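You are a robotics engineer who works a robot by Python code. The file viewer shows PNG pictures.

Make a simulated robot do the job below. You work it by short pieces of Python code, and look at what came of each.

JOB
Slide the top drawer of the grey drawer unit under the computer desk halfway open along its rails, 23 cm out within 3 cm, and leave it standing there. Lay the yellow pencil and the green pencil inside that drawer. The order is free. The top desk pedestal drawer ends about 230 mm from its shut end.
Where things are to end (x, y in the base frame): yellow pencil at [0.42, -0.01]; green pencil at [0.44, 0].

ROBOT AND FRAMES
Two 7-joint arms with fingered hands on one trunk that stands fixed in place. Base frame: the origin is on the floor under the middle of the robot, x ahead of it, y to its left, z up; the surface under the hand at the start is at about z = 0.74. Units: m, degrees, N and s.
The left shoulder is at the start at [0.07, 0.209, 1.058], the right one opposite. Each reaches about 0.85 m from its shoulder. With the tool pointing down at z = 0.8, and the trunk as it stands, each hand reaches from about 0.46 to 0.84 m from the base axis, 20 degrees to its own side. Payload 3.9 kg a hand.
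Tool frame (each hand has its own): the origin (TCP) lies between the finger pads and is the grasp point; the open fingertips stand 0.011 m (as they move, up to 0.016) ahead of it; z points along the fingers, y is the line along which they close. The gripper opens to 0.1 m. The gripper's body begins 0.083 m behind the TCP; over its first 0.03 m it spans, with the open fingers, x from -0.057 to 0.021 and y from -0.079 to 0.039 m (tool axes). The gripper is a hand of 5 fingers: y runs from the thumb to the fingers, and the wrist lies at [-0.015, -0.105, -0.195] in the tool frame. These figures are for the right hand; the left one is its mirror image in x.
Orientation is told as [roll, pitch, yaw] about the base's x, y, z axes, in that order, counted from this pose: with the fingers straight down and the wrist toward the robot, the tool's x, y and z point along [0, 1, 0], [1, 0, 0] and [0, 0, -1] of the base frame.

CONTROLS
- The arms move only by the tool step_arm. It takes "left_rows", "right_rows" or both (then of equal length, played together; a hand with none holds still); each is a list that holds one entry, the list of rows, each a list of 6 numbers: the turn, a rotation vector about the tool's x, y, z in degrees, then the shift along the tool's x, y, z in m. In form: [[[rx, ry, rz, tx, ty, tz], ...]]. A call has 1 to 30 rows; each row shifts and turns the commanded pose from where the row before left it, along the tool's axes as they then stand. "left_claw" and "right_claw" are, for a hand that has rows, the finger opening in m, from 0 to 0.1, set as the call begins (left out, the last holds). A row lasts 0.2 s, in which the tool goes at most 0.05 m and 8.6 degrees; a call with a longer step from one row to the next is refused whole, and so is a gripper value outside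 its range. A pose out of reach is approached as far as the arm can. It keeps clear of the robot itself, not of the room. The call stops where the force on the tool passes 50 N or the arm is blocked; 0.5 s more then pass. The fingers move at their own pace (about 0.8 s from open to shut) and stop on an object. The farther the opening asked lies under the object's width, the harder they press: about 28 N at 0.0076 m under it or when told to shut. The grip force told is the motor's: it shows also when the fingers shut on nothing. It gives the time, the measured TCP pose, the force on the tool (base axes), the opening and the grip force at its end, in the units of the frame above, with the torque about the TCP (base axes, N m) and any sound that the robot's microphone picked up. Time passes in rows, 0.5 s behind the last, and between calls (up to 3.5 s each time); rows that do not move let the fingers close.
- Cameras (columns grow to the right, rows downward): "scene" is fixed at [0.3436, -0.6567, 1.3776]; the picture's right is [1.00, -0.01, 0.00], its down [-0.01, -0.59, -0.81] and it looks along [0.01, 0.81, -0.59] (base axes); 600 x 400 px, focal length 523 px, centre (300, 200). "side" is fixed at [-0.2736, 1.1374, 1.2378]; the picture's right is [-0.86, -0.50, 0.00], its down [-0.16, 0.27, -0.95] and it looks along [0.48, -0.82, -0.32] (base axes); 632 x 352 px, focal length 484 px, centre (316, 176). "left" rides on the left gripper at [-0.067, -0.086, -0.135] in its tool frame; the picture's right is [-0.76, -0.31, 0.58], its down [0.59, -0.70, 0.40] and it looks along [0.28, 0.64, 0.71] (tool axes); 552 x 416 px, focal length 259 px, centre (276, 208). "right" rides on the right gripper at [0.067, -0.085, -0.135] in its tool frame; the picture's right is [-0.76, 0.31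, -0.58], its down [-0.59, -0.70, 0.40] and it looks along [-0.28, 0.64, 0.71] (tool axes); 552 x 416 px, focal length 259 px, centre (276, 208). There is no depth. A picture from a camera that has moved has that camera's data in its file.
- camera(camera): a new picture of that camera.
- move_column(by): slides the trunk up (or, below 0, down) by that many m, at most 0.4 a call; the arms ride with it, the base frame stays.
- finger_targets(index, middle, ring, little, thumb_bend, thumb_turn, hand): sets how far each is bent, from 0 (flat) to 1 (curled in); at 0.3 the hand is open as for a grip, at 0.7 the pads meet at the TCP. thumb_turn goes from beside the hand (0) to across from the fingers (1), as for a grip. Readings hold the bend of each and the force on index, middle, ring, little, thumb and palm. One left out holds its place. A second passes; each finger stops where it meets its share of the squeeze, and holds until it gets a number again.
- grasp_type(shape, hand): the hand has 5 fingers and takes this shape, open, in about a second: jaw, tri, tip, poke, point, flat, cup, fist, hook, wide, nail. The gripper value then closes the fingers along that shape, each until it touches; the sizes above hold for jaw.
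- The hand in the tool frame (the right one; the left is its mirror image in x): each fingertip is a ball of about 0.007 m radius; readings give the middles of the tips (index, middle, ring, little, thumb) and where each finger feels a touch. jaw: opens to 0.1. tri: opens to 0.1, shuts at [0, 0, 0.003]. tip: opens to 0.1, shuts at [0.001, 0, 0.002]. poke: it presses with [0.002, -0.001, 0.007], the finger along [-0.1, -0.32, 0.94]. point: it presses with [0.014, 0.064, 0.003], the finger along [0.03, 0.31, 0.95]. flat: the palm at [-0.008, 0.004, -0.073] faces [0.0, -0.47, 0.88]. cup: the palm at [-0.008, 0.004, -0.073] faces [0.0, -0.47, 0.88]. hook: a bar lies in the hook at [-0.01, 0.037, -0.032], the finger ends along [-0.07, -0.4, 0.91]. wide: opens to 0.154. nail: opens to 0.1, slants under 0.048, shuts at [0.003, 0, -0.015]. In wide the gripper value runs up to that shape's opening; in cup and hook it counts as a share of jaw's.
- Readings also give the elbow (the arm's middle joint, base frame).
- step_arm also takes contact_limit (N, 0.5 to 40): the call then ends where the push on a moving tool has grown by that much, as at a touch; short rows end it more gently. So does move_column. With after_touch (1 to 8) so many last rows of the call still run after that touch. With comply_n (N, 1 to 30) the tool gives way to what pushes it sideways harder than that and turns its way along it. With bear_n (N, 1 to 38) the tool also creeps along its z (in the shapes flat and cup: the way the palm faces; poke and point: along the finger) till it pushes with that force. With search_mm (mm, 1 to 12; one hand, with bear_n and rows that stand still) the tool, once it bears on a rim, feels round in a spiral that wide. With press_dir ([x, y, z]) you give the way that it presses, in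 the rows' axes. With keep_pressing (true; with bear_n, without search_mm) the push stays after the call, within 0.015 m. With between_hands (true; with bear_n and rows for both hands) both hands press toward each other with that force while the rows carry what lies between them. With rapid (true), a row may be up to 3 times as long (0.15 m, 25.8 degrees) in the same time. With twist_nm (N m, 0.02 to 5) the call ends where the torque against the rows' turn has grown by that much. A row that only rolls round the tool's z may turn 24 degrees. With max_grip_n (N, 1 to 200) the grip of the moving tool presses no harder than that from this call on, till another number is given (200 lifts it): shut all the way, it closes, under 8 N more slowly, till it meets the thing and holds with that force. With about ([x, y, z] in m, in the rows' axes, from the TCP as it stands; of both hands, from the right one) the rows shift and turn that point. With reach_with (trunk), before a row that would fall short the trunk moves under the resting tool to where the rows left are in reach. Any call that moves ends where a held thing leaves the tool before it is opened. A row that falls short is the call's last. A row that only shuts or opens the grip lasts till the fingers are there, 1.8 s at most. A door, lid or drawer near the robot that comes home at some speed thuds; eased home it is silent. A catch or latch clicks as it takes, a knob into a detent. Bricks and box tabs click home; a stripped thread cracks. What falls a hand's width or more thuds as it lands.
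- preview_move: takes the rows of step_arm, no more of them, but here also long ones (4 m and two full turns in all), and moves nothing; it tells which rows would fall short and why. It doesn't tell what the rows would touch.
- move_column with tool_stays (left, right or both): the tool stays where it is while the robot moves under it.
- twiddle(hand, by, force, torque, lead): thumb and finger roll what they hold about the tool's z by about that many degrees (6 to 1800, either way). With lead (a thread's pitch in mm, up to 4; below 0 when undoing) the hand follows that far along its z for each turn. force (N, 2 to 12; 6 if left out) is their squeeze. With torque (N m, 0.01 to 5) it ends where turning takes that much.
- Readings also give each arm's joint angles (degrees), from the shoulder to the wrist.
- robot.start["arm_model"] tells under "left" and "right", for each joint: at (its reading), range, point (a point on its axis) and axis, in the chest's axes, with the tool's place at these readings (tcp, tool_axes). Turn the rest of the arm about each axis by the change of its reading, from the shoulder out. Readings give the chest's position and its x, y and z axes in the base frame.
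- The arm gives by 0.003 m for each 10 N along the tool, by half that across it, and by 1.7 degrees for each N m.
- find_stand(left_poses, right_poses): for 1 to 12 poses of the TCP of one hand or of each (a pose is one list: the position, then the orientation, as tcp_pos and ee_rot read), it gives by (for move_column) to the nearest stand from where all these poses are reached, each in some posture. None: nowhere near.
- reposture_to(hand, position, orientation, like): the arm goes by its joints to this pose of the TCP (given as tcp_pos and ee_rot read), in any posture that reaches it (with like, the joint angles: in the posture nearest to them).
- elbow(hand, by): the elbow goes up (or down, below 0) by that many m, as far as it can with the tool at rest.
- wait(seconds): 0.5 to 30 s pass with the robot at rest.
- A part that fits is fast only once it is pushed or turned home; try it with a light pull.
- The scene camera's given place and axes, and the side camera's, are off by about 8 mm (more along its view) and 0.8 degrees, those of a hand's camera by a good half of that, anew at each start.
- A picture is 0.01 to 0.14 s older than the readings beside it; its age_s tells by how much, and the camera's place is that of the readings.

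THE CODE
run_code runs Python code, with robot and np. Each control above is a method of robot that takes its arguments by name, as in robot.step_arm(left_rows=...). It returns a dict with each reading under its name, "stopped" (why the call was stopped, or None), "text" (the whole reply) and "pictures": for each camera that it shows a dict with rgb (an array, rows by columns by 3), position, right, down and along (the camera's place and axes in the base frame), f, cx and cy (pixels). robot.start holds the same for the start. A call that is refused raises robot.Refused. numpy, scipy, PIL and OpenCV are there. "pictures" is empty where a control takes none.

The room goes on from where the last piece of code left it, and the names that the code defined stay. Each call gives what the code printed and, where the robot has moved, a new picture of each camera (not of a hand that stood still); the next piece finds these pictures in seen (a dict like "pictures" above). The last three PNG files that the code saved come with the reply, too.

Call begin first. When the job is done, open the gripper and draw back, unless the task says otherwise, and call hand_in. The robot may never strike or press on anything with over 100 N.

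Request:
begin()

```text
The code runs in /workdir/runs/start0.
time: 0.0
left_tcp_pos: [0.4997, 0.3307, 1.0151]
left_ee_rot: [0.1, 0.1, 7.8]
left_ft_force: [0.5, -0.3, 0.6]
left_ft_torque: [-0.02, 0.03, 0.0]
left_gripper_width: 0.0999
left_grasp_force: 0.0
left_shape: jaw
left_bend: [0.3, 0.3, 0.3, 0.3, 0.3, 0.98]
left_finger forces: [0.0, 0.0, 0.1, 0.0, 0.0, 0.1]
left_fingertips: [[-0.0063, 0.0547, 0.0001], [0.0113, 0.0573, 0.0038], [0.0282, 0.058, -0.0002], [0.0433, 0.0535, -0.021], [0.0003, -0.0581, 0.0039]]
left_joint angles: [169.6, -18.2, -31.8, 117.3, 66.8, -43.3, -42.8]
left_elbow: [0.1435, 0.1334, 1.3286]
right_tcp_pos: [0.5758, -0.1656, 0.9255]
right_ee_rot: [-0.1, -0.2, 7.7]
right_ft_force: [0.0, 0.0, 0.5]
right_ft_torque: [-0.04, -0.01, 0.0]
right_gripper_width: 0.0998
right_grasp_force: 0.1
right_shape: jaw
right_bend: [0.3, 0.3, 0.3, 0.3, 0.3, 0.98]
right_finger forces: [0.0, 0.1, 0.1, 0.1, 0.0, 0.0]
right_fingertips: [[0.0068, 0.0551, 0.0002], [-0.011, 0.0576, 0.0043], [-0.0285, 0.0563, 0.0004], [-0.0428, 0.0532, -0.0211], [-0.0003, -0.0578, 0.0031]]
right_joint angles: [158.7, 8.7, 7.2, 110.3, -22.9, -15.7, 20.4]
right_elbow: [0.2004, -0.2475, 1.314]
trunk travel left (down, up): [-0.7, 0.14]
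chest position: [0.0006, -0.0001, 1.0583]
chest axes: [[1.0, 0.0, 0.0], [0.0, 1.0, 0.0], [0.0, 0.0, 1.0]]
at 0 s; pictures: scene, right, left, side
```

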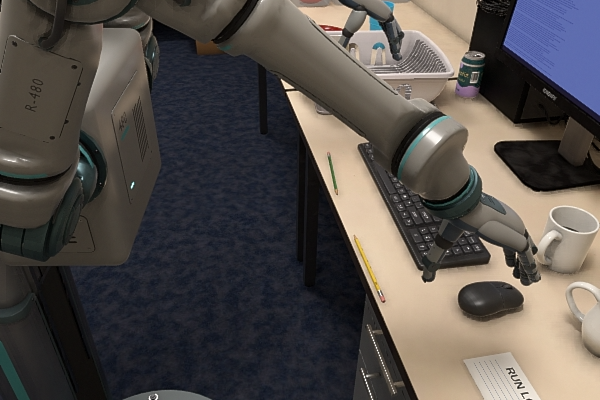

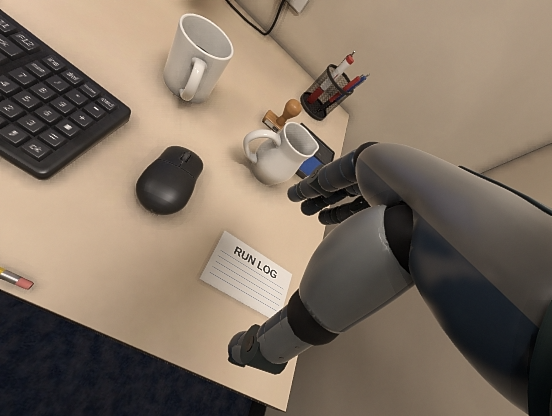

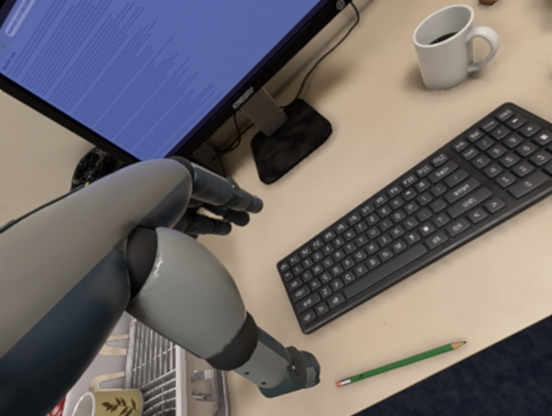

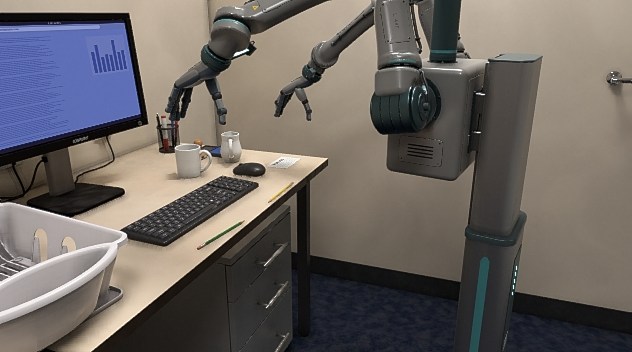

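```python
import numpy as np, cv2
from PIL import Image
print(robot.start.keys())
P=robot.start['pictures']
for k,v in P.items():
    print(k,{a:(b if a!='rgb' else b.shape) for a,b in v.items()})
print(robot.start['arm_model'])
def up(img,name,box=None,s=3):
    if box: img=img[box[1]:box[3],box[0]:box[2]]
    Image.fromarray(np.ascontiguousarray(img)).resize((img.shape[1]*s,img.shape[0]*s),Image.BICUBIC).save(name)
up(P['side']['rgb'],'a.png',(150,130,370,352),5)
up(P['scene']['rgb'],'b.png',(270,120,520,400),4)
```

```text
dict_keys(['stopped', 'text', 'time', 'left_tcp_pos', 'left_ee_rot', 'left_ft_force', 'left_ft_torque', 'left_gripper_width', 'left_grasp_force', 'left_shape', 'left_bend', 'left_finger forces', 'left_fingertips', 'left_joint angles', 'left_elbow', 'right_tcp_pos', 'right_ee_rot', 'right_ft_force', 'right_ft_torque', 'right_gripper_width', 'right_grasp_force', 'right_shape', 'right_bend', 'right_finger forces', 'right_fingertips', 'right_joint angles', 'right_elbow', 'trunk travel left (down, up)', 'chest position', 'chest axes', 'pictures', 'arm_model'])
scene {'position': array([ 0.3436, -0.6567,  1.3776]), 'right': array([ 0.9999, -0.0125,  0.    ]), 'down': array([-0.0074, -0.593 , -0.8051]), 'along': array([ 0.01  ,  0.8051, -0.5931]), 'f': 522.7, 'cx': 300.0, 'cy': 200.0, 'age_s': 0.106, 'rgb': (400, 600, 3)}
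right {'position': array([ 0.4808, -0.1114,  1.0595]), 'right': array([ 0.4051, -0.7083,  0.5781]), 'down': array([-0.6169, -0.6784, -0.3989]), 'along': array([ 0.6748, -0.195 , -0.7118]), 'f': 259.0, 'cx': 276.0, 'cy': 208.0, 'age_s': 0.042, 'rgb': (416, 552, 3)}
left {'position': array([0.4247, 0.2522, 1.1498]), 'right': array([-0.2015, -0.7918, -0.5766]), 'down': array([-0.7758,  0.4884, -0.3997]), 'along': array([ 0.5981,  0.3668, -0.7126]), 'f': 259.0, 'cx': 276.0, 'cy': 208.0, 'age_s': 0.025, 'rgb': (416, 552, 3)}
side {'position': array([-0.2736,  1.1374,  1.2378]), 'right': array([-0.8643, -0.503 ,  0.    ]), 'down': array([-0.1598,  0.2745, -0.9482]), 'along': array([ 0.4769, -0.8195, -0.3176]), 'f': 483.6, 'cx': 316.0, 'cy': 176.0, 'age_s': 0.086, 'rgb': (352, 632, 3)}
{'left': {'at': [169.6, -18.22, -31.77, 117.31, 66.85, -43.3, -42.76], 'range': [[-66.0, 170.0], [-23.0, 147.0], [-147.0, 147.0], [2.0, 144.0], [-164.0, 164.0], [-164.0, 164.0], [-172.0, 172.0]], 'point': [[0.07, 0.1395, 0.0], [0.07, 0.2087, 0.0], [0.0848, 0.1817, 0.0808], [0.1451, 0.1335, 0.2694], [0.2359, 0.1954, 0.2488], [0.3941, 0.3301, 0.1523], [0.4269, 0.3345, 0.1084]], 'axis': [[0.0, -1.0, 0.0], [-0.9836, 0.0, 0.1806], [-0.1715, 0.3127, -0.9342], [-0.4699, 0.8075, 0.3566], [-0.6907, -0.5878, 0.4211], [0.2521, -0.6075, 0.7532], [-0.5966, -0.0809, 0.7984]], 'slides': [False, False, False, False, False, False, False], 'tcp': [0.5004, 0.3294, -0.0426], 'tool_axes': [[-0.1343, 0.9909, 0.0001], [0.9909, 0.1343, 0.0004], [0.0003, 0.0002, -1.0]]}, 'right': {'at': [158.74, 8.67, 7.18, 110.26, -22.88, -15.69, 20.41], 'range': [[-66.0, 170.0], [-23.0, 147.0], [-147.0, 147.0], [2.0, 144.0], [-164.0, 164.0], [-164.0, 164.0], [-172.0, 172.0]], 'point': [[0.07, -0.1395, 0.0], [0.07, -0.2087, 0.0], [0.101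, -0.2218, 0.0796], [0.2009, -0.2485, 0.2553], [0.3013, -0.2333, 0.2084], [0.473, -0.1948, 0.0618], [0.5059, -0.1904, 0.0179]], 'axis': [[0.0, -1.0, 0.0], [0.9319, 0.0, -0.3626], [0.3585, -0.1508, 0.9213], [-0.0622, 0.9808, 0.1847], [0.7497, 0.1681, -0.6401], [0.6464, -0.7317, -0.2164], [0.5973, 0.0801, -0.798]], 'slides': [False, False, False, False, False, False, False], 'tcp': [0.5755, -0.166, -0.1331], 'tool_axes': [[-0.1342, 0.991, -0.0009], [0.991, 0.1342, 0.001], [0.0011, -0.0008, -1.0]]}}
at 0 s; pictures: a.png, b.png
```

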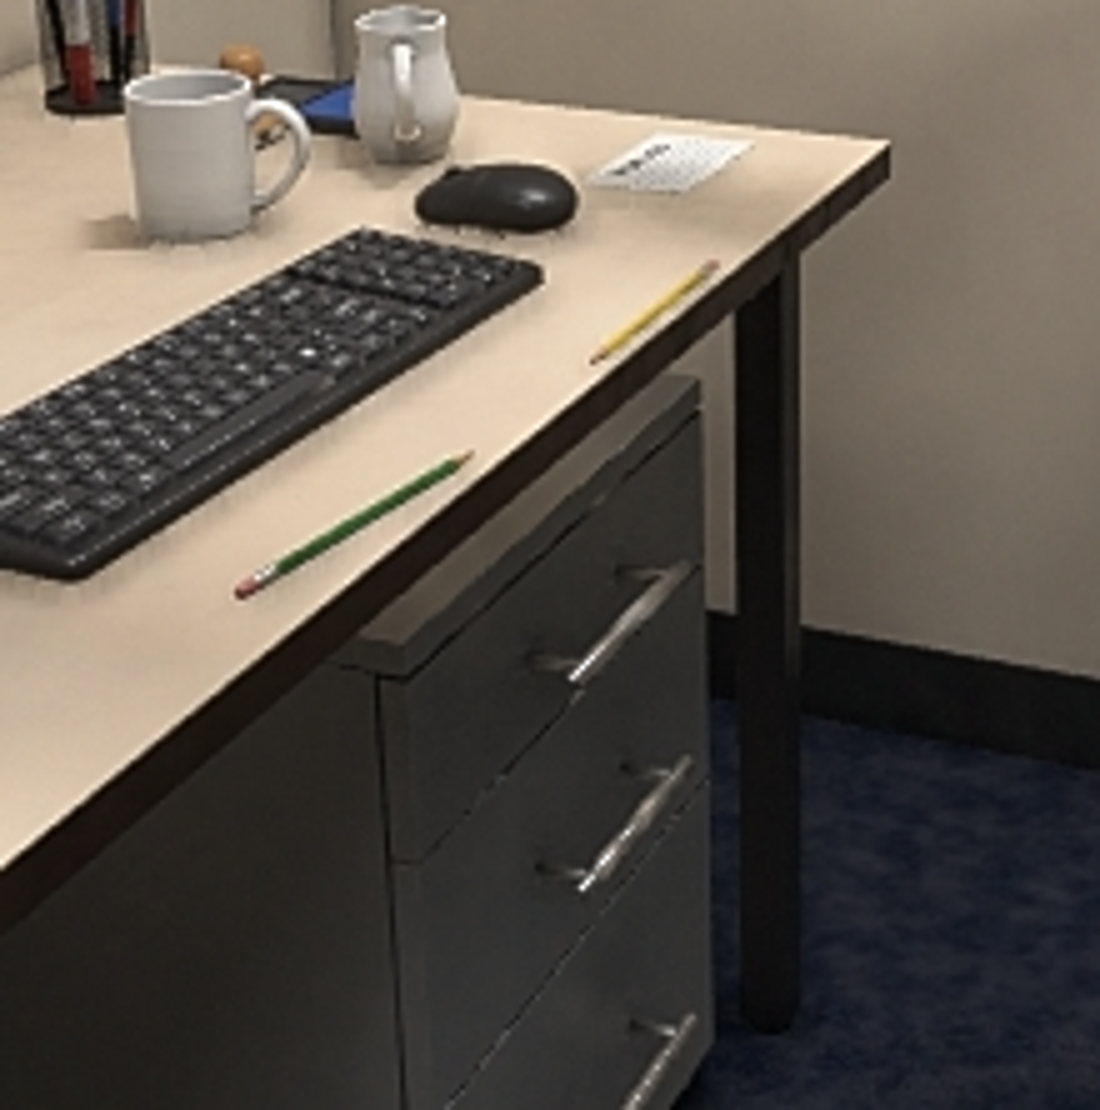

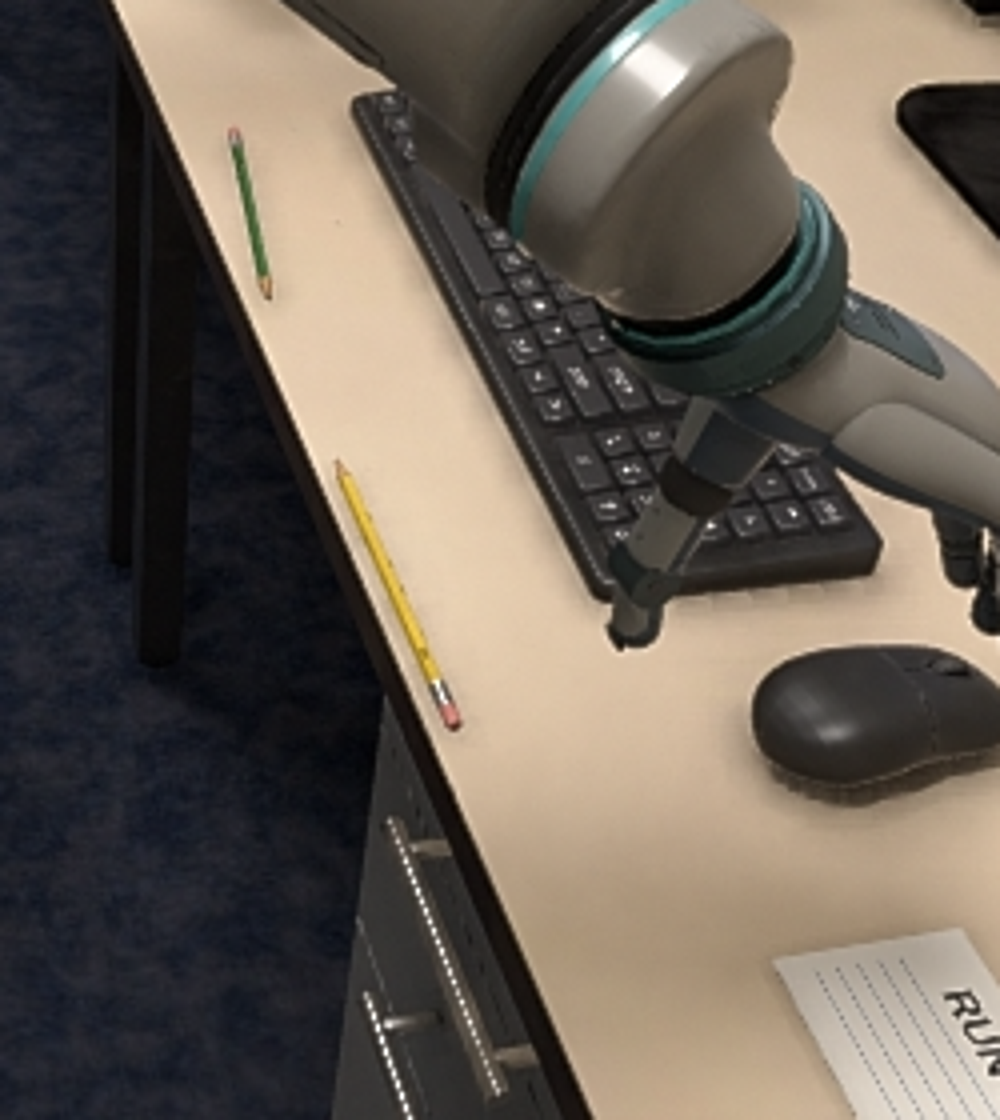

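```python
def ray(c,u,v):
    d=c['along']+c['right']*(u-c['cx'])/c['f']+c['down']*(v-c['cy'])/c['f']
    return np.array(c['position']),d/np.linalg.norm(d)
def onz(c,u,v,z):
    o,d=ray(c,u,v); return o+d*(z-o[2])/d[2]
def tri(*obs):
    A=np.zeros((3,3));b=np.zeros(3);R=[]
    for c,u,v in obs:
        o,d=ray(c,u,v);M=np.eye(3)-np.outer(d,d);A+=M;b+=M@o;R.append((o,M))
    p=np.linalg.solve(A,b)
    return p.round(4),[round(float(np.linalg.norm(M@(p-o))),4) for o,M in R]
def proj(c,p):
    q=np.array(p)-c['position'];z=q@c['along']
    return np.array([c['cx']+c['f']*(q@c['right'])/z,c['cy']+c['f']*(q@c['down'])/z])
S=P['scene'];D=P['side'];L=P['left'];Rr=P['right']
sd=lambda x,y:(D,150+x/5,130+y/5)
sc=lambda x,y:(S,270+x/4,120+y/4)
print('yel tip',tri(sd(590,363),sc(337,459)))
print('yel eraser',tri(sd(718,263),sc(455,728),(Rr,33,285)))
print('gr tip',tri(sd(474,453),sc(269,299),(L,467,342)))
print('gr eraser',tri(sd(237,595),sc(233,128),(L,336,385)))
print('handle1 left end',tri(sd(572,680),sc(390,820)))
print('handle1 right end',tri(sd(692,563),sc(499,1093)))
print('handle2 left end',tri(sd(582,889),sc(366,995)))
print('corner desk',tri(sd(889,141),(Rr,286,411)))
for n,(c,u,v) in dict(a=sc(108,0),b=sc(595,1118),c=sd(0,868),d=sd(889,141),e=(L,552,308),f=(L,352,416),g=(Rr,0,289),h=(Rr,286,411)).items(): print(n,onz(c,u,v,.74).round(3))
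```

```text
yel tip (array([0.4659, 0.1153, 0.733 ]), [0.0106, 0.0106])
yel eraser (array([ 0.4995, -0.055 ,  0.7346]), [0.0059, 0.0134, 0.0102])
gr tip (array([0.4405, 0.2567, 0.7327]), [0.0119, 0.0132, 0.0066])
gr eraser (array([0.4323, 0.4355, 0.7345]), [0.0116, 0.0162, 0.0078])
handle1 left end (array([0.5071, 0.0847, 0.5077]), [0.0125, 0.0125])
handle1 right end (array([ 0.5349, -0.0832,  0.5097]), [0.0082, 0.0082])
handle2 left end (array([0.5057, 0.0822, 0.3596]), [0.0137, 0.0137])
corner desk (array([ 0.5467, -0.3558,  0.7359]), [0.0012, 0.0012])
a [0.351 0.559 0.74 ]
b [ 0.51  -0.249  0.74 ]
c [0.368 0.634 0.74 ]
d [ 0.539 -0.345  0.74 ]
e [0.448 0.172 0.74 ]
f [0.396 0.432 0.74 ]
g [ 0.492 -0.035  0.74 ]
h [ 0.547 -0.352  0.74 ]
at 0 s; pictures: none, as the robot has not moved
```

```python
from scipy.spatial.transform import Rotation as Ro
from scipy.optimize import least_squares
R0=np.array([[0,1,0],[1,0,0],[0,0,-1.]]).T
def RR(rpy): return Ro.from_euler('xyz',rpy,degrees=True).as_matrix()@R0
def RPY(R): return Ro.from_matrix(R@R0.T).as_euler('xyz',degrees=True)
st=dict(robot.start)
def upd(r):
    st.update({k:v for k,v in r.items() if k!='pictures'}); return r
def cur(h): return np.array(st[h+'_tcp_pos'],float),RR(st[h+'_ee_rot'])
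def mkrows(p0,Ra,p1,Rb,ds=0.03,da=6,n=None):
    p0=np.array(p0,float);p1=np.array(p1,float)
    rv=Ro.from_matrix(Ra.T@Rb).as_rotvec()
    if n is None: n=max(1,int(np.ceil(max(np.linalg.norm(p1-p0)/ds,np.degrees(np.linalg.norm(rv))/da))))
    rows=[]
    for i in range(n):
        Ri=Ra@Ro.from_rotvec(rv*i/n).as_matrix()
        rows.append([float(x) for x in np.r_[np.degrees(rv/n),Ri.T@(p1-p0)/n]])
    return rows
def path(h,wps,ds=0.03,da=6):
    p,R=cur(h);rows=[]
    for q,r in wps:
        Rb=RR(r) if np.ndim(r)==1 else r
        rows+=mkrows(p,R,q,Rb,ds,da);p,R=np.array(q,float),Rb
    return rows
def brief(r,h):
    print('t',r.get('time'),'stopped:',r['stopped'],'| pos',r[h+'_tcp_pos'],'rot',r[h+'_ee_rot'],'F',r[h+'_ft_force'],'T',r[h+'_ft_torque'],'w',r[h+'_gripper_width'],'g',r[h+'_grasp_force'],'\n   ff',r[h+'_finger forces'],'q',r[h+'_joint angles'],'el',r[h+'_elbow'],'chest',r['chest position'])
def go(h,wps,ds=0.03,da=6,claw=None,**kw):
    rows=path(h,wps,ds,da)
    for i in range(0,len(rows),30):
        a={h+'_rows':[rows[i:i+30]]}
        if claw is not None: a[h+'_claw']=claw
        r=upd(robot.step_arm(**a,**kw)); brief(r,h)
        if r['stopped']: break
    return r
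def prev(h,wps,ds=0.1,da=20):
    rows=path(h,wps,ds,da)
    r=robot.preview_move(**{h+'_rows':[rows]}); print(len(rows),r['text']); return r
AM=robot.start['arm_model']
def FK(h,q,chest=None):
    m=AM[h];chest=np.array(st['chest position'] if chest is None else chest)
    R=np.eye(3);t=np.zeros(3);pts=[]
    for i in range(7):
        a=np.array(m['axis'][i]);a=a/np.linalg.norm(a);p=np.array(m['point'][i])
        pts.append(R@p+t+chest)
        Ri=Ro.from_rotvec(a*np.radians(q[i]-m['at'][i])).as_matrix()
        t=R@(p-Ri@p)+t;R=R@Ri
    return R@np.array(m['tcp'])+t+chest,R@np.array(m['tool_axes']).T,np.array(pts)
def IKs(h,p,R,chest=None,n=30,q0=None):
    rg=np.array(AM[h]['range']);out=[]
    rng=np.random.default_rng(0)
    for k in range(n):
        s=rng.uniform(rg[:,0],rg[:,1]) if q0 is None else np.clip(q0,rg[:,0]+.01,rg[:,1]-.01)
        def f(q):
            a,B,_=FK(h,q,chest);return np.r_[(a-p)*100,Ro.from_matrix(R.T@B).as_rotvec()*20]
        r=least_squares(f,s,bounds=(rg[:,0],rg[:,1]),max_nfev=60)
        if r.cost<1e-3: out.append(r.x)
    return out
np.set_printoptions(suppress=True,precision=4,linewidth=160)
print(FK('right',st['right_joint angles']))
for th in (30,45,60):
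    ps=[[0.521,0,0.509,0,-th,10.5],[0.295,-0.042,0.509,0,-th,10.5],[0.25,-0.05,0.53,0,-th,10.5]]
    print(th,robot.find_stand(right_poses=ps)['text'])
print(robot.find_stand(right_poses=[[0.42,-0.01,0.46,0,15,10.5],[0.40,-0.01,0.8,0,0,10.5],[0.483,0.03,0.745,0,0,10.5]])['text'])
print(robot.find_stand(left_poses=[[0.44,0,0.46,0,15,10.5],[0.40,0,0.8,0,0,10.5],[0.436,0.346,0.745,0,0,3]])['text'])
prev('right',[([0.42,-0.12,0.88],[0,0,10.5]),([0.38,-0.08,0.7],[0,-10,10.5]),([0.42,-0.02,0.56],[0,-40,10.5]),([0.521,0,0.509],[0,-45,10.5]),([0.295,-0.042,0.509],[0,-45,10.5])])
```

```text
(array([ 0.5757, -0.166 ,  0.9246]), array([[-0.1349,  0.9909, -0.0003],
       [ 0.9909,  0.1349, -0.0007],
       [-0.0006, -0.0004, -1.    ]]), array([[ 0.0706, -0.1396,  1.0583],
       [ 0.0706, -0.2088,  1.0583],
       [ 0.1017, -0.2219,  1.1379],
       [ 0.2017, -0.2487,  1.3135],
       [ 0.302 , -0.2335,  1.2665],
       [ 0.4735, -0.1949,  1.1197],
       [ 0.5063, -0.1904,  1.0757]]))
30 by: -0.1
45 by: -0.1
60 by: -0.2
by: -0.1
by: -0.1
11 right hand would fall short: row 3, 4, 5, 6, 7, 8, 9, 10, 11 (row 3: joint 4 at its end (1 is at the shoulder); short by 0.092 m and 4.0 degrees; another posture of the arm reaches the last pose; with reach_with the robot looks for a place from which the rows are in reach)
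right fingertips at the last pose, as now bent (base frame): [[0.331, -0.029, 0.548], [0.338, -0.045, 0.547], [0.338, -0.062, 0.549], [0.324, -0.08, 0.561], [0.255, -0.049, 0.466]]
at 0 s; pictures: scene, side
```

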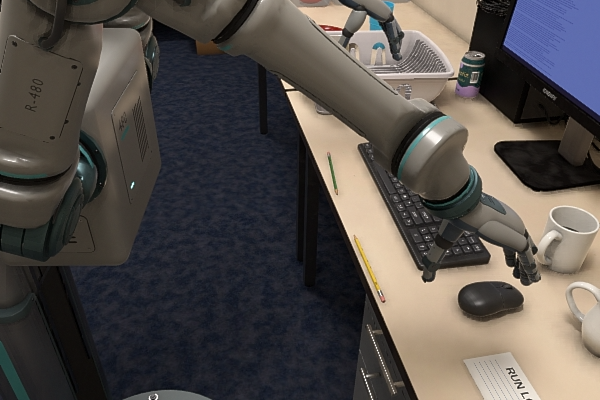

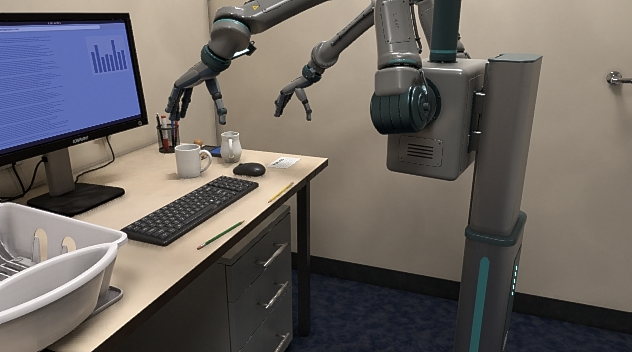

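```python
for u,v in [(292,270),(400,292),(450,300),(530,314),(630,333)]: print('wall base',onz(D,u,v,0).round(3))
for u,v in [(303,335)]: print('leg',onz(D,u,v,0).round(3))
up(D['rgb'],'a.png',(250,150,632,352),3)
def show(h,p,rpy,dz,n=25):
    ch=np.array([0,0,1.058+dz]);o=IKs(h,np.array(p),RR(rpy),ch,n)
    o=sorted(o,key=lambda q:q[0])
    print('pose',p,rpy,'dz',dz)
    for q in o:
        if abs(q[5])<100: print('  ',q.round(0),'elbow',FK(h,q,ch)[2][3].round(2))
show('right',[0.521,0,0.509],[0,-40,10.5],-0.1)
show('right',[0.295,-0.042,0.509],[0,-40,10.5],-0.1)
show('left',[0.521,0,0.509],[0,-40,10.5],-0.1)
show('left',[0.295,-0.042,0.509],[0,-40,10.5],-0.1)
```

```text
wall base [ 0.932 -0.69   0.   ]
wall base [ 0.381 -0.773  0.   ]
wall base [ 0.16  -0.824  0.   ]
wall base [-0.171 -0.891  0.   ]
wall base [-0.543 -0.954  0.   ]
leg [ 0.607 -0.27   0.   ]
pose [0.521, 0, 0.509] [0, -40, 10.5] dz -0.1
   [ -9.   8. 147.  94. 111. -27.  88.] elbow [ 0.05 -0.23  0.67]
   [  -9.    8.  147.   94.  -82.   27. -105.] elbow [ 0.05 -0.23  0.67]
   [ 10.  26. 120.  94. -76.  51. -98.] elbow [ 0.13 -0.31  0.69]
   [ 30.  32.  96.  94. -71.  67. -92.] elbow [ 0.2  -0.33  0.73]
   [ 52.  29.  68.  94. 164. -82. 143.] elbow [ 0.27 -0.32  0.79]
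   [ 52.  29.  68.  94. -63.  82. -84.] elbow [ 0.27 -0.32  0.79]
   [ 72.  16.  43.  94. -52.  95. -72.] elbow [ 0.33 -0.27  0.85]
pose [0.295, -0.042, 0.509] [0, -40, 10.5] dz -0.1
   [ -31.   38.  127.  116. -112.   60.  -89.] elbow [-0.04 -0.37  0.74]
   [  -2.   46.   96.  116. -104.   84.  -97.] elbow [ 0.07 -0.4   0.74]
   [144. 146. -47. 116.  95. -54. 122.] elbow [-0.06 -0.35  0.74]
   [145. 145. -48. 116.  95. -55. 122.] elbow [-0.06 -0.35  0.74]
pose [0.521, 0, 0.509] [0, -40, 10.5] dz -0.1
   [ 23.  18. 103.  86. 155. -91. 129.] elbow [0.19 0.27 0.7 ]
   [  26.   19.   99.   86.  -78.   94. -104.] elbow [0.2  0.27 0.71]
   [  28.   19.   97.   86.  -76.   96. -104.] elbow [0.21 0.27 0.71]
pose [0.295, -0.042, 0.509] [0, -40, 10.5] dz -0.1
at 0 s; pictures: a.png
```

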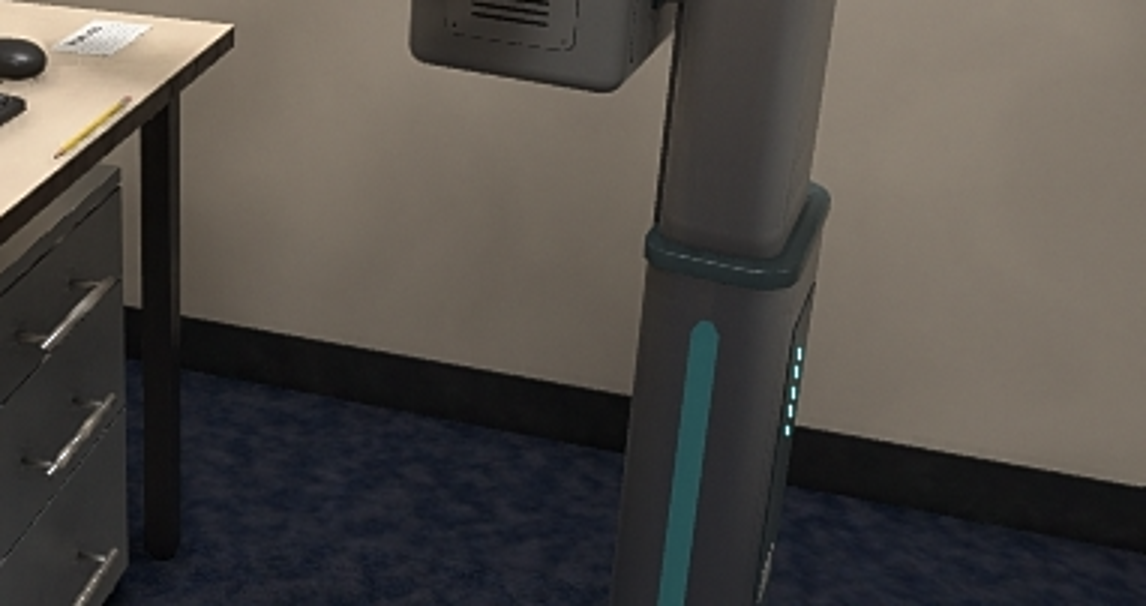

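```python
r=upd(robot.move_column(by=0.12)); brief(r,'right')
r=go('right',[([0.50,-0.08,0.92],[0,0,10.5])])
r=upd(robot.elbow(hand='right',by=-0.25)); brief(r,'right'); print(r['text'][:300])
```

```text
t 2.0 stopped: None | pos [0.5752, -0.1652, 1.0446] rot [-0.1, -0.1, 7.7] F [-0.4, -0.1, 0.7] T [-0.01, 0.0, 0.01] w 0.0998 g 0.0 
   ff [0.0, 0.0, 0.1, 0.0, 0.0, 0.0] q [158.7, 8.6, 7.1, 110.4, -22.8, -15.5, 20.3] el [0.2012, -0.2487, 1.4359] chest [0.0007, -0.0002, 1.1784]
t 3.8 stopped: None | pos [0.499, -0.0836, 0.9199] rot [0.2, -0.2, 10.4] F [0.0, 0.0, 0.1] T [0.02, -0.01, 0.03] w 0.0998 g 0.1 
   ff [0.0, 0.0, 0.0, 0.0, 0.2, 0.1] q [151.5, -16.7, 10.3, 124.2, -19.4, 15.1, 22.6] el [0.2299, -0.1198, 1.4072] chest [0.0002, -0.0003, 1.1784]
t 6.2 stopped: None | pos [0.4993, -0.0833, 0.9195] rot [0.2, -0.1, 10.4] F [0.2, 0.4, 0.5] T [-0.02, 0.01, 0.03] w 0.0998 g 0.1 
   ff [0.0, 0.1, 0.1, 0.1, 0.1, 0.0] q [125.8, 38.3, 41.3, 124.1, 41.2, 52.9, -103.3] el [0.2795, -0.3717, 1.2968] chest [0.0003, -0.0001, 1.178]
time: 6.2
left_tcp_pos: [0.5, 0.329, 1.1367]
left_ee_rot: [0.1, 0.1, 7.8]
left_ft_force: [-0.3, 1.0, -0.9]
left_ft_torque: [-0.01, 0.01, -0.04]
left_gripper_width: 0.0999
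left_grasp_force: 0.1
left_shape: jaw
left_bend: [0.3, 0.3, 0.3, 0.3, 0.3, 0.98]
left_finger forces: [0.0, 0.1, 0.0, 0.1, 0.0, 0.
at 6 s; pictures: scene, right, left, side
```

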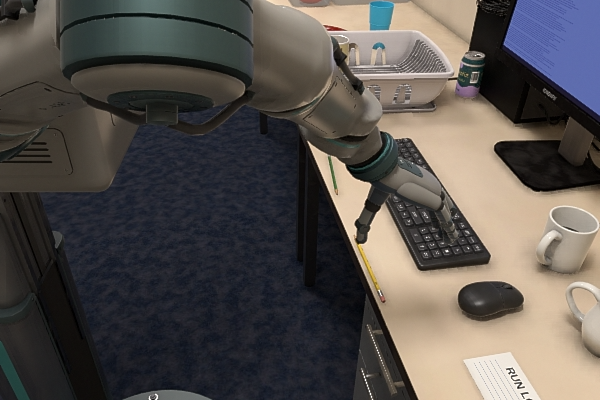

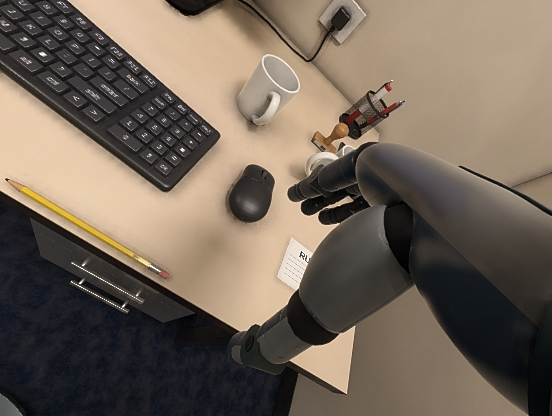

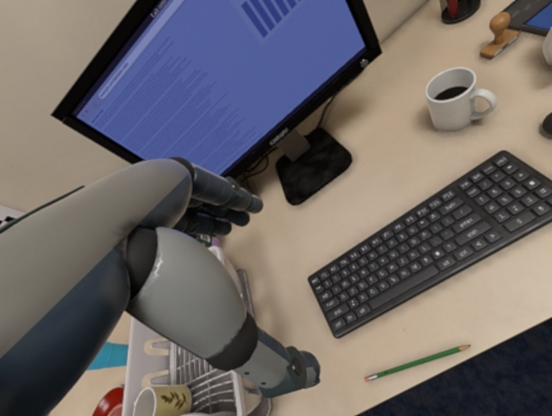

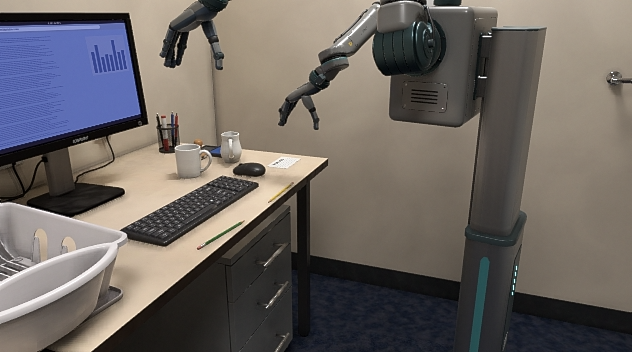

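```python
V={'r0':Rr,'l0':L,'r1':seen['right'],'l1':seen['left']}
up(seen['right']['rgb'],'a.png',(0,150,220,340),5)
r=upd(robot.elbow(hand='right',by=-0.2)); brief(r,'right')
prev('right',[([0.36,-0.04,0.86],[0,-10,10.5]),([0.34,-0.03,0.70],[0,-25,10.5])],ds=0.04)
```

```text
t 8.3 stopped: None | pos [0.5011, -0.0812, 0.9205] rot [0.2, -0.1, 10.3] F [-0.2, 0.6, -0.2] T [0.0, -0.02, -0.02] w 0.0998 g 0.0 
   ff [0.1, 0.0, 0.1, 0.1, 0.1, 0.0] q [65.3, 52.9, 104.0, 124.0, 16.4, 88.2, -143.5] el [0.2536, -0.4218, 1.1033] chest [-0.0005, 0.0001, 1.18]
9 right hand would fall short: row 4 (row 4: joint 4 at its end (1 is at the shoulder); short by 0.016 m and 1.0 degrees; another posture of the arm reaches the last pose; with reach_with the robot looks for a place from which the rows are in reach)
right fingertips at the last pose, as now bent (base frame): [[0.386, -0.016, 0.723], [0.393, -0.032, 0.721], [0.394, -0.049, 0.724], [0.385, -0.066, 0.742], [0.288, -0.04, 0.673]]
at 8 s; pictures: scene, side, a.png
```

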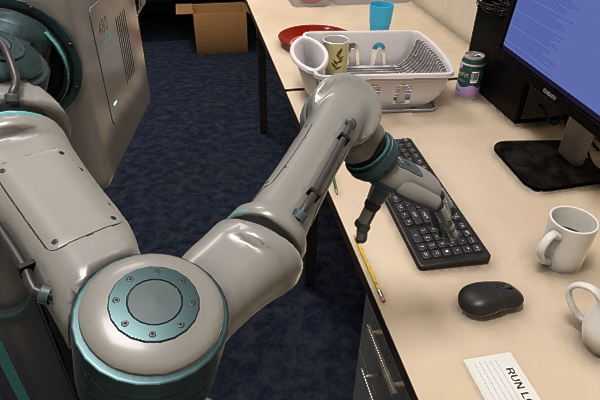

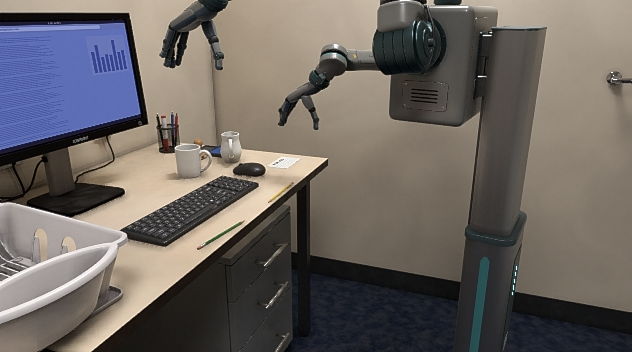

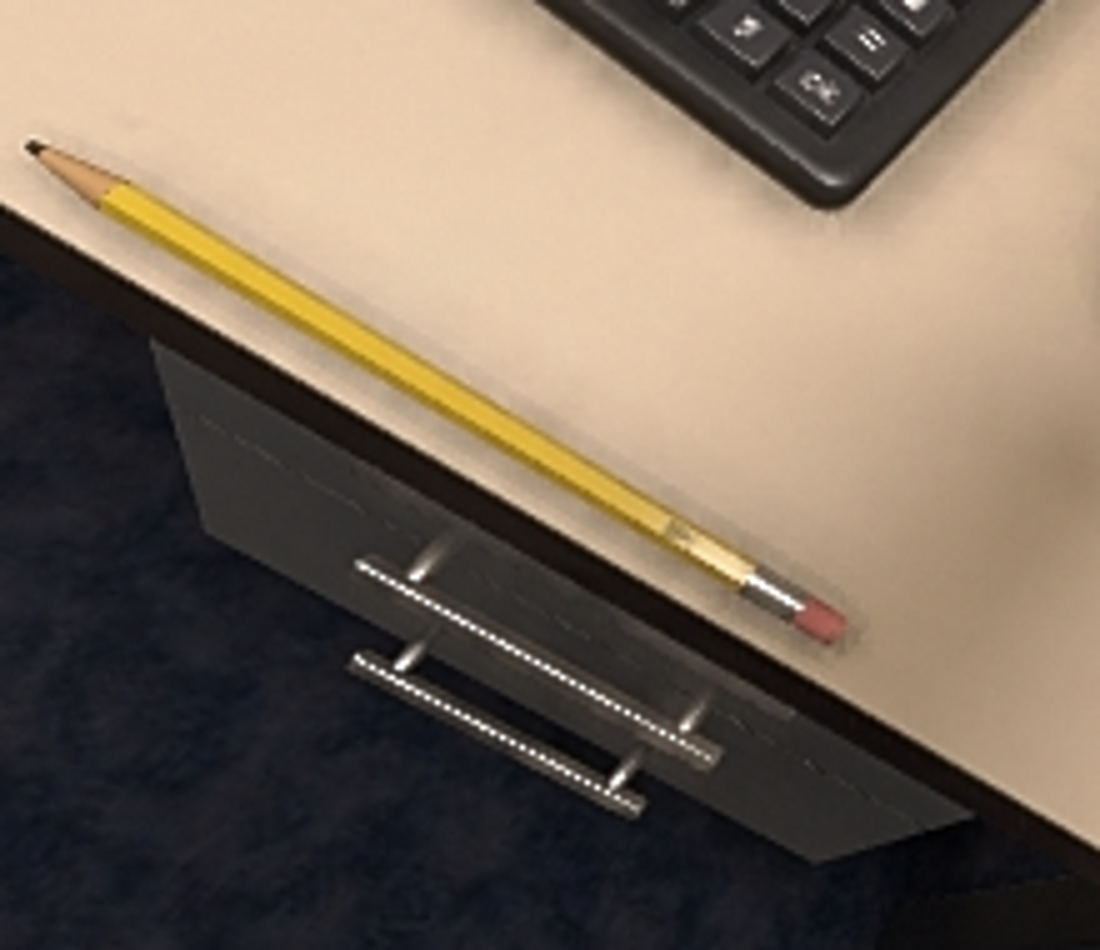

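```python
w=[([0.39,-0.01,0.84],[0,-5,10.5]),([0.36,-0.01,0.72],[0,-20,10.5])]
r=prev('right',w,ds=0.03)
if 'would fall short' not in r['text']:
    r=go('right',w)
```

```text
11 every row is in reach
right fingertips at the last pose, as now bent (base frame): [[0.408, 0.005, 0.739], [0.414, -0.011, 0.736], [0.416, -0.028, 0.74], [0.408, -0.045, 0.758], [0.306, -0.021, 0.698]]
t 11.0 stopped: None | pos [0.3575, -0.0099, 0.7195] rot [-0.1, -19.8, 10.6] F [0.5, 0.2, 0.4] T [0.02, 0.0, 0.01] w 0.0998 g 0.0 
   ff [0.1, 0.1, 0.0, 0.0, 0.0, 0.0] q [40.9, 39.2, 71.8, 119.4, -56.9, 93.0, -105.8] el [0.2198, -0.367, 0.9891] chest [-0.0008, -0.0004, 1.1776]
at 11 s; pictures: scene, right, side
```

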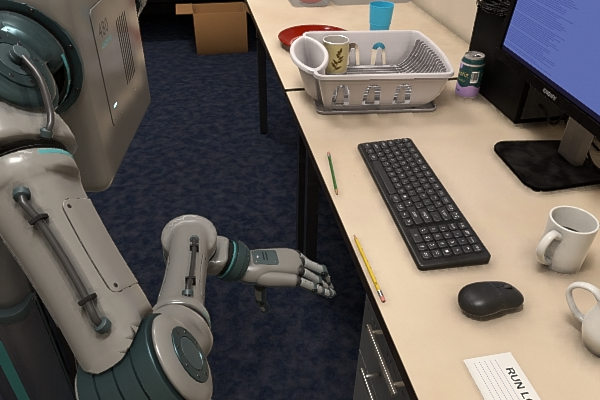

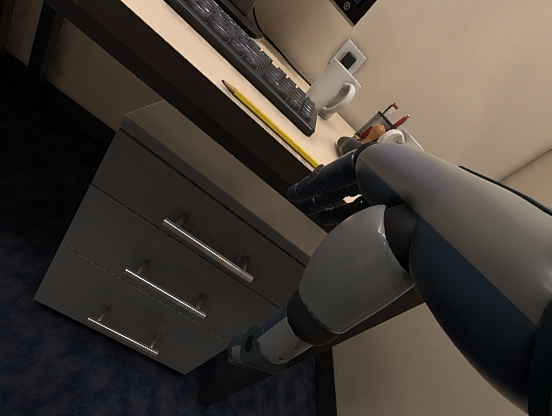

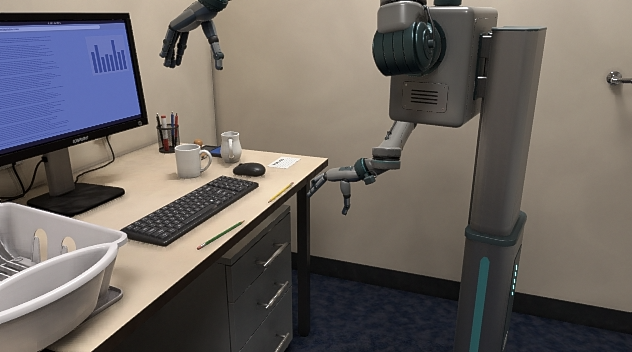

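```python
V['r2']=seen['right']
def upg(img,name,box=None,s=3,g=0.6):
    up((255*(img/255.)**g).astype(np.uint8),name,box,s)
upg(seen['right']['rgb'],'a.png',(80,90,320,340),4)
r=upd(robot.move_column(by=-0.2)); brief(r,'right')
V['r3']=robot.camera(camera='right')['pictures']['right']
upg(V['r3']['rgb'],'b.png',None,2)
```

```text
t 14.1 stopped: None | pos [0.3589, -0.0106, 0.5206] rot [-0.2, -19.8, 10.6] F [0.5, -0.5, 0.4] T [-0.01, 0.0, -0.05] w 0.0998 g 0.0 
   ff [0.0, 0.0, 0.0, 0.1, 0.0, 0.1] q [40.0, 39.5, 72.7, 119.4, -56.9, 92.6, -106.3] el [0.2198, -0.3662, 0.7868] chest [-0.0007, 0.0001, 0.9775]
at 14 s; pictures: scene, right, left, side, a.png, b.png
```

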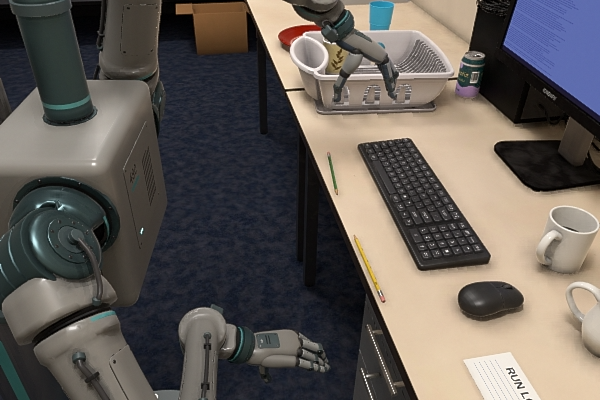

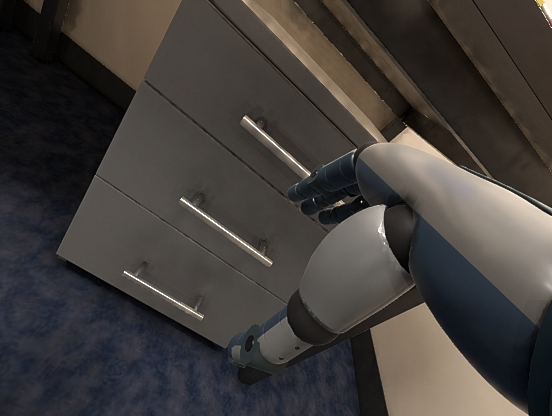

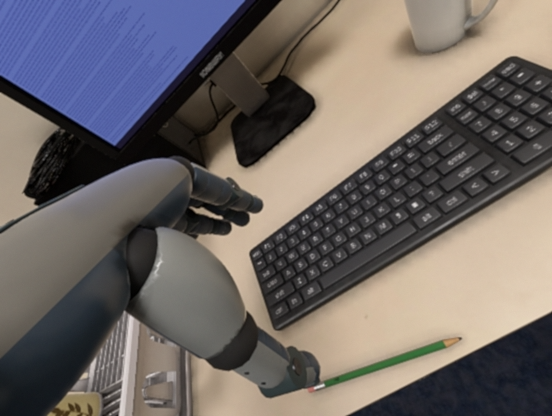

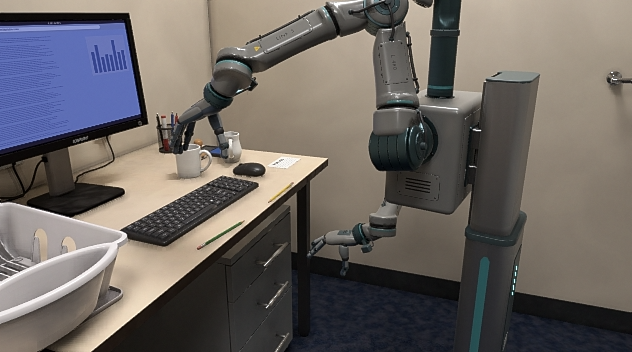

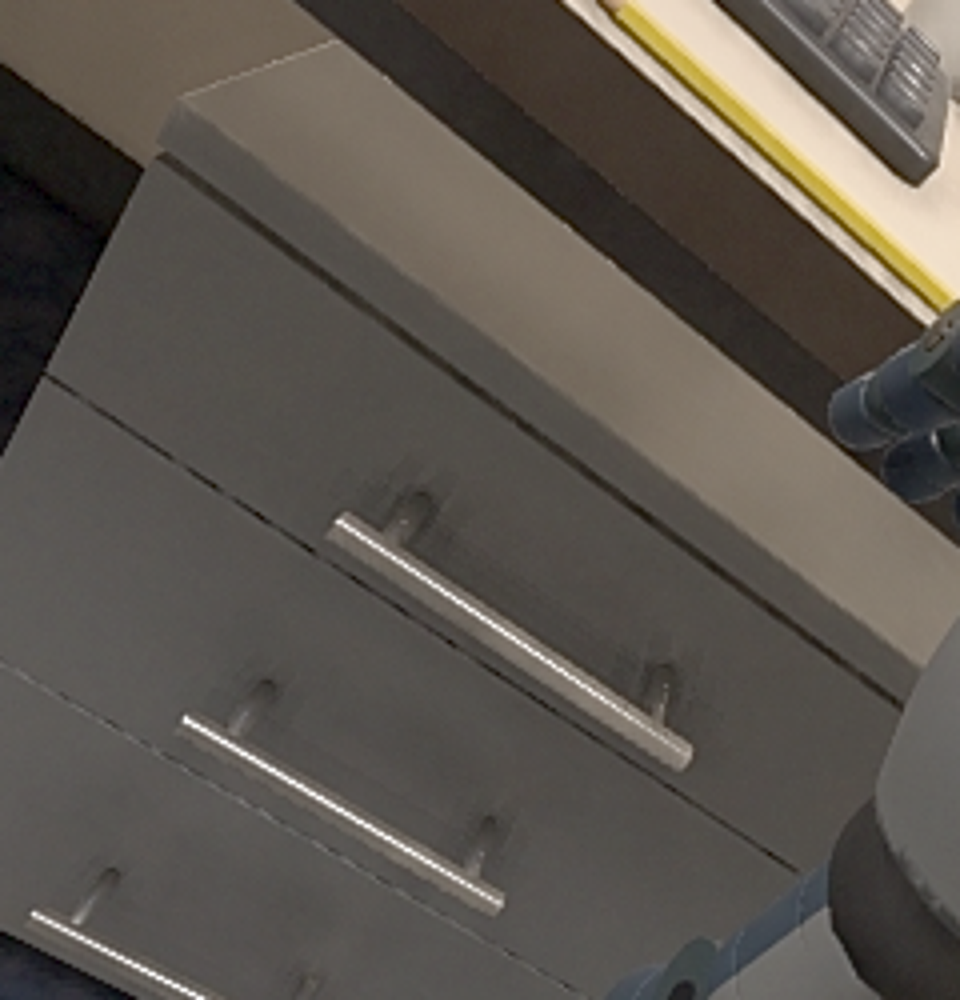

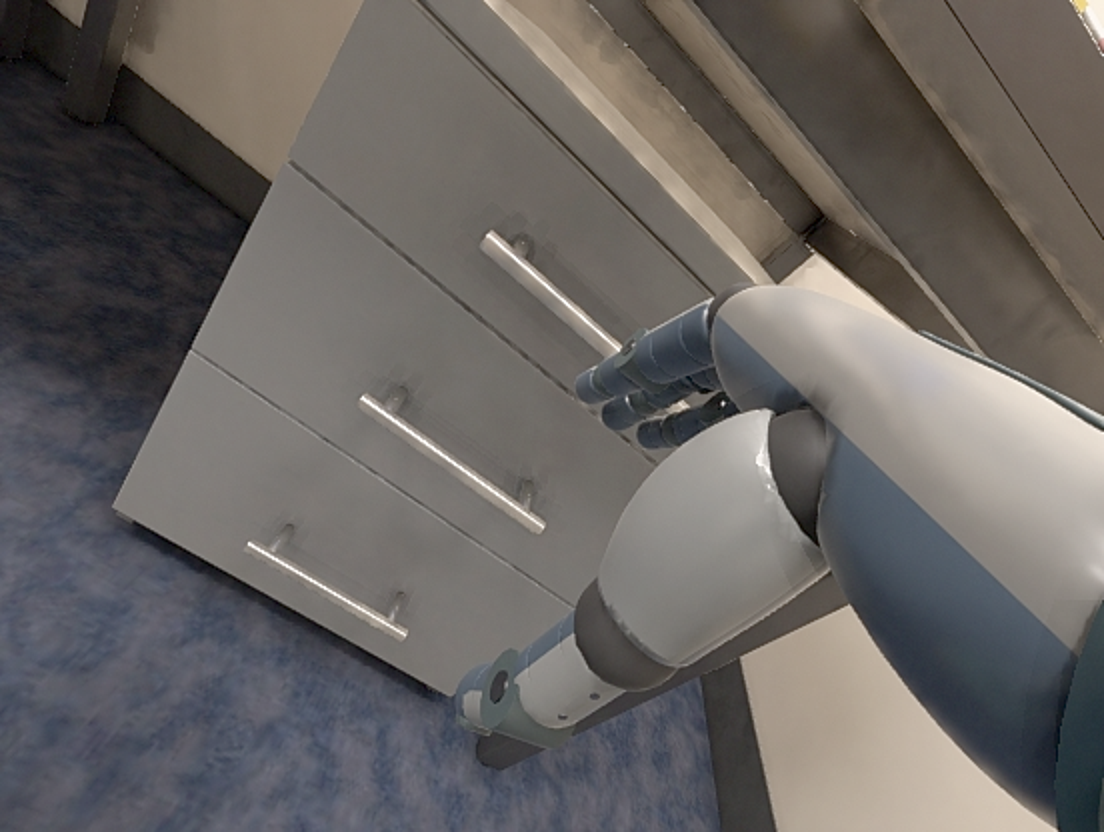

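```python
V['l2']=seen['left']
a1=lambda x,y:(V['r1'],x/5,150+y/5)
a2=lambda x,y:(V['r2'],80+x/4,90+y/4)
a3=lambda x,y:(V['r3'],x/2,y/2)
print('h1 L',tri(a1(358,567),a2(336,526),a3(486,240)))
print('h1 R',tri(a1(718,760),a2(688,760)))
print('h2 L',tri(a1(352,662),a2(181,723),a3(362,402)))
print('h2 R',tri(a1(643,808),a2(502,906),a3(543,528)))
print('post1 L base',tri(a2(421,505),a3(523,243)))
print('post2 L base',tri(a2(266,690),a3(398,394)))
print('post2 R base',tri(a2(489,826),a3(528,488)))
print('front1 bottom left',tri(a2(47,376),a3(290,161)))
print('front3 bottom left',tri((V['r2'],34,299),a3(113,508)))
print('front2 bottom left',tri((V['r2'],62,244),a3(191,350)))
print('yel tip',tri(a1(27,145),(V['r2'],222,81)))
print('yel er',tri(a1(840,630),(V['r0'],33,286)))
print('desk corner',tri((V['r1'],348,394),(V['r0'],286,411)))
print('gr tip',tri((V['l0'],467,342),(V['l1'],471,345.5),(V['l2'],462,338)))
for k in ('l0','l1','l2'): print(V[k]['position'])
```

```text
h1 L (array([0.4945, 0.0798, 0.5305]), [0.0159, 0.011, 0.0077])
h1 R (array([ 0.5112, -0.0627,  0.5501]), [0.001, 0.001])
h2 L (array([0.4913, 0.0786, 0.3958]), [0.0176, 0.012, 0.0076])
h2 R (array([ 0.5147, -0.063 ,  0.4015]), [0.0031, 0.0071, 0.0048])
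post1 L base (array([0.5479, 0.0779, 0.5249]), [0.0009, 0.0009])
post2 L base (array([0.5577, 0.0804, 0.3662]), [0.0007, 0.0007])
post2 R base (array([ 0.5763, -0.0473,  0.3696]), [0.0009, 0.0009])
front1 bottom left (array([0.5315, 0.2184, 0.4631]), [0.0009, 0.0009])
front3 bottom left (array([0.5356, 0.223 , 0.0457]), [0.0003, 0.0003])
front2 bottom left (array([0.5361, 0.2227, 0.2802]), [0.0004, 0.0004])
yel tip (array([0.474 , 0.1207, 0.7459]), [0.0008, 0.0008])
yel er (array([ 0.5056, -0.0507,  0.7432]), [0.0004, 0.0004])
desk corner (array([ 0.5449, -0.3479,  0.7463]), [0.0009, 0.0009])
gr tip (array([0.4355, 0.2615, 0.8276]), [0.0011, 0.0018, 0.0008])
[0.4247 0.2522 1.1498]
[0.4235 0.2527 1.2711]
[0.4242 0.2527 1.0712]
at 14 s; pictures: none, as the robot has not moved
```

```python
print('h1 L',tri(a2(336,526),a3(486,240)))
print('h2 L',tri(a1(358,567),a2(181,723),a3(362,402)))
print('h2 R',tri(a1(718,760),a2(502,906),a3(543,528)))
print('h3 L',tri(a1(352,662),a2(31,916),a3(246,546)))
print('h3 R',tri(a1(643,808),a3(405,635)))
h1L=np.array(tri(a2(336,526),a3(486,240))[0])
print('h1 R',onz(*a2(688,760),h1L[2]))
print('post1 R base',onz(*a2(665,675),h1L[2]), 'post1 L base',onz(*a2(421,505),h1L[2]))
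```

```text
h1 L (array([0.5137, 0.0912, 0.5209]), [0.0002, 0.0002])
h2 L (array([0.5193, 0.0932, 0.3673]), [0.0012, 0.0018, 0.0017])
h2 R (array([ 0.5493, -0.0737,  0.3684]), [0.0024, 0.0019, 0.0014])
h3 L (array([0.5209, 0.0954, 0.1541]), [0.0003, 0.0006, 0.0004])
h3 R (array([ 0.5534, -0.0724,  0.1543]), [0.0012, 0.0012])
h1 R [ 0.5427 -0.074   0.5209]
post1 R base [ 0.5735 -0.0472  0.5209] post1 L base [0.5525 0.0777 0.5209]
at 14 s; pictures: none, as the robot has not moved
```

```python
ang=np.radians(10.5); nx=np.array([np.cos(ang),np.sin(ang),0]); ny=np.array([-np.sin(ang),np.cos(ang),0]); ez=np.array([0,0,1.])
H=np.array([0.528,0.009,0.521])
G=H+0.012*ny
rp=[0,-55,10.5]
r=prev('right',[(G-0.07*nx,rp),(G,rp),(G-0.23*nx,rp),(G-0.27*nx+0.02*ez,rp)],ds=0.03,da=8)
for t in st['right_fingertips']:
    p,R=cur('right'); print(proj(V['r3'],p+R@np.array(t)))
if 'would fall short' not in r['text']:
    r=go('right',[(G-0.07*nx,rp)],claw=0.045)
```

```text
18 every row is in reach
right fingertips at the last pose, as now bent (base frame): [[0.289, -0.016, 0.586], [0.296, -0.032, 0.585], [0.296, -0.049, 0.587], [0.28, -0.068, 0.596], [0.229, -0.033, 0.491]]
[290.8516 194.9819]
[304.5698 208.0559]
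[322.5291 219.6636]
[354.0623 223.0786]
[239.2062 349.3173]
t 15.7 stopped: None | pos [0.4555, 0.008, 0.5206] rot [0.3, -55.1, 10.2] F [-0.5, 0.0, -0.3] T [0.0, -0.01, 0.01] w 0.0434 g 0.0 
   ff [0.0, 0.0, 0.1, 0.1, 0.0, 0.0] q [37.2, 26.5, 70.3, 88.2, -95.3, 98.9, -85.3] el [0.2254, -0.3105, 0.7556] chest [-0.0011, -0.0001, 0.9763]
at 16 s; pictures: scene, right, side
```

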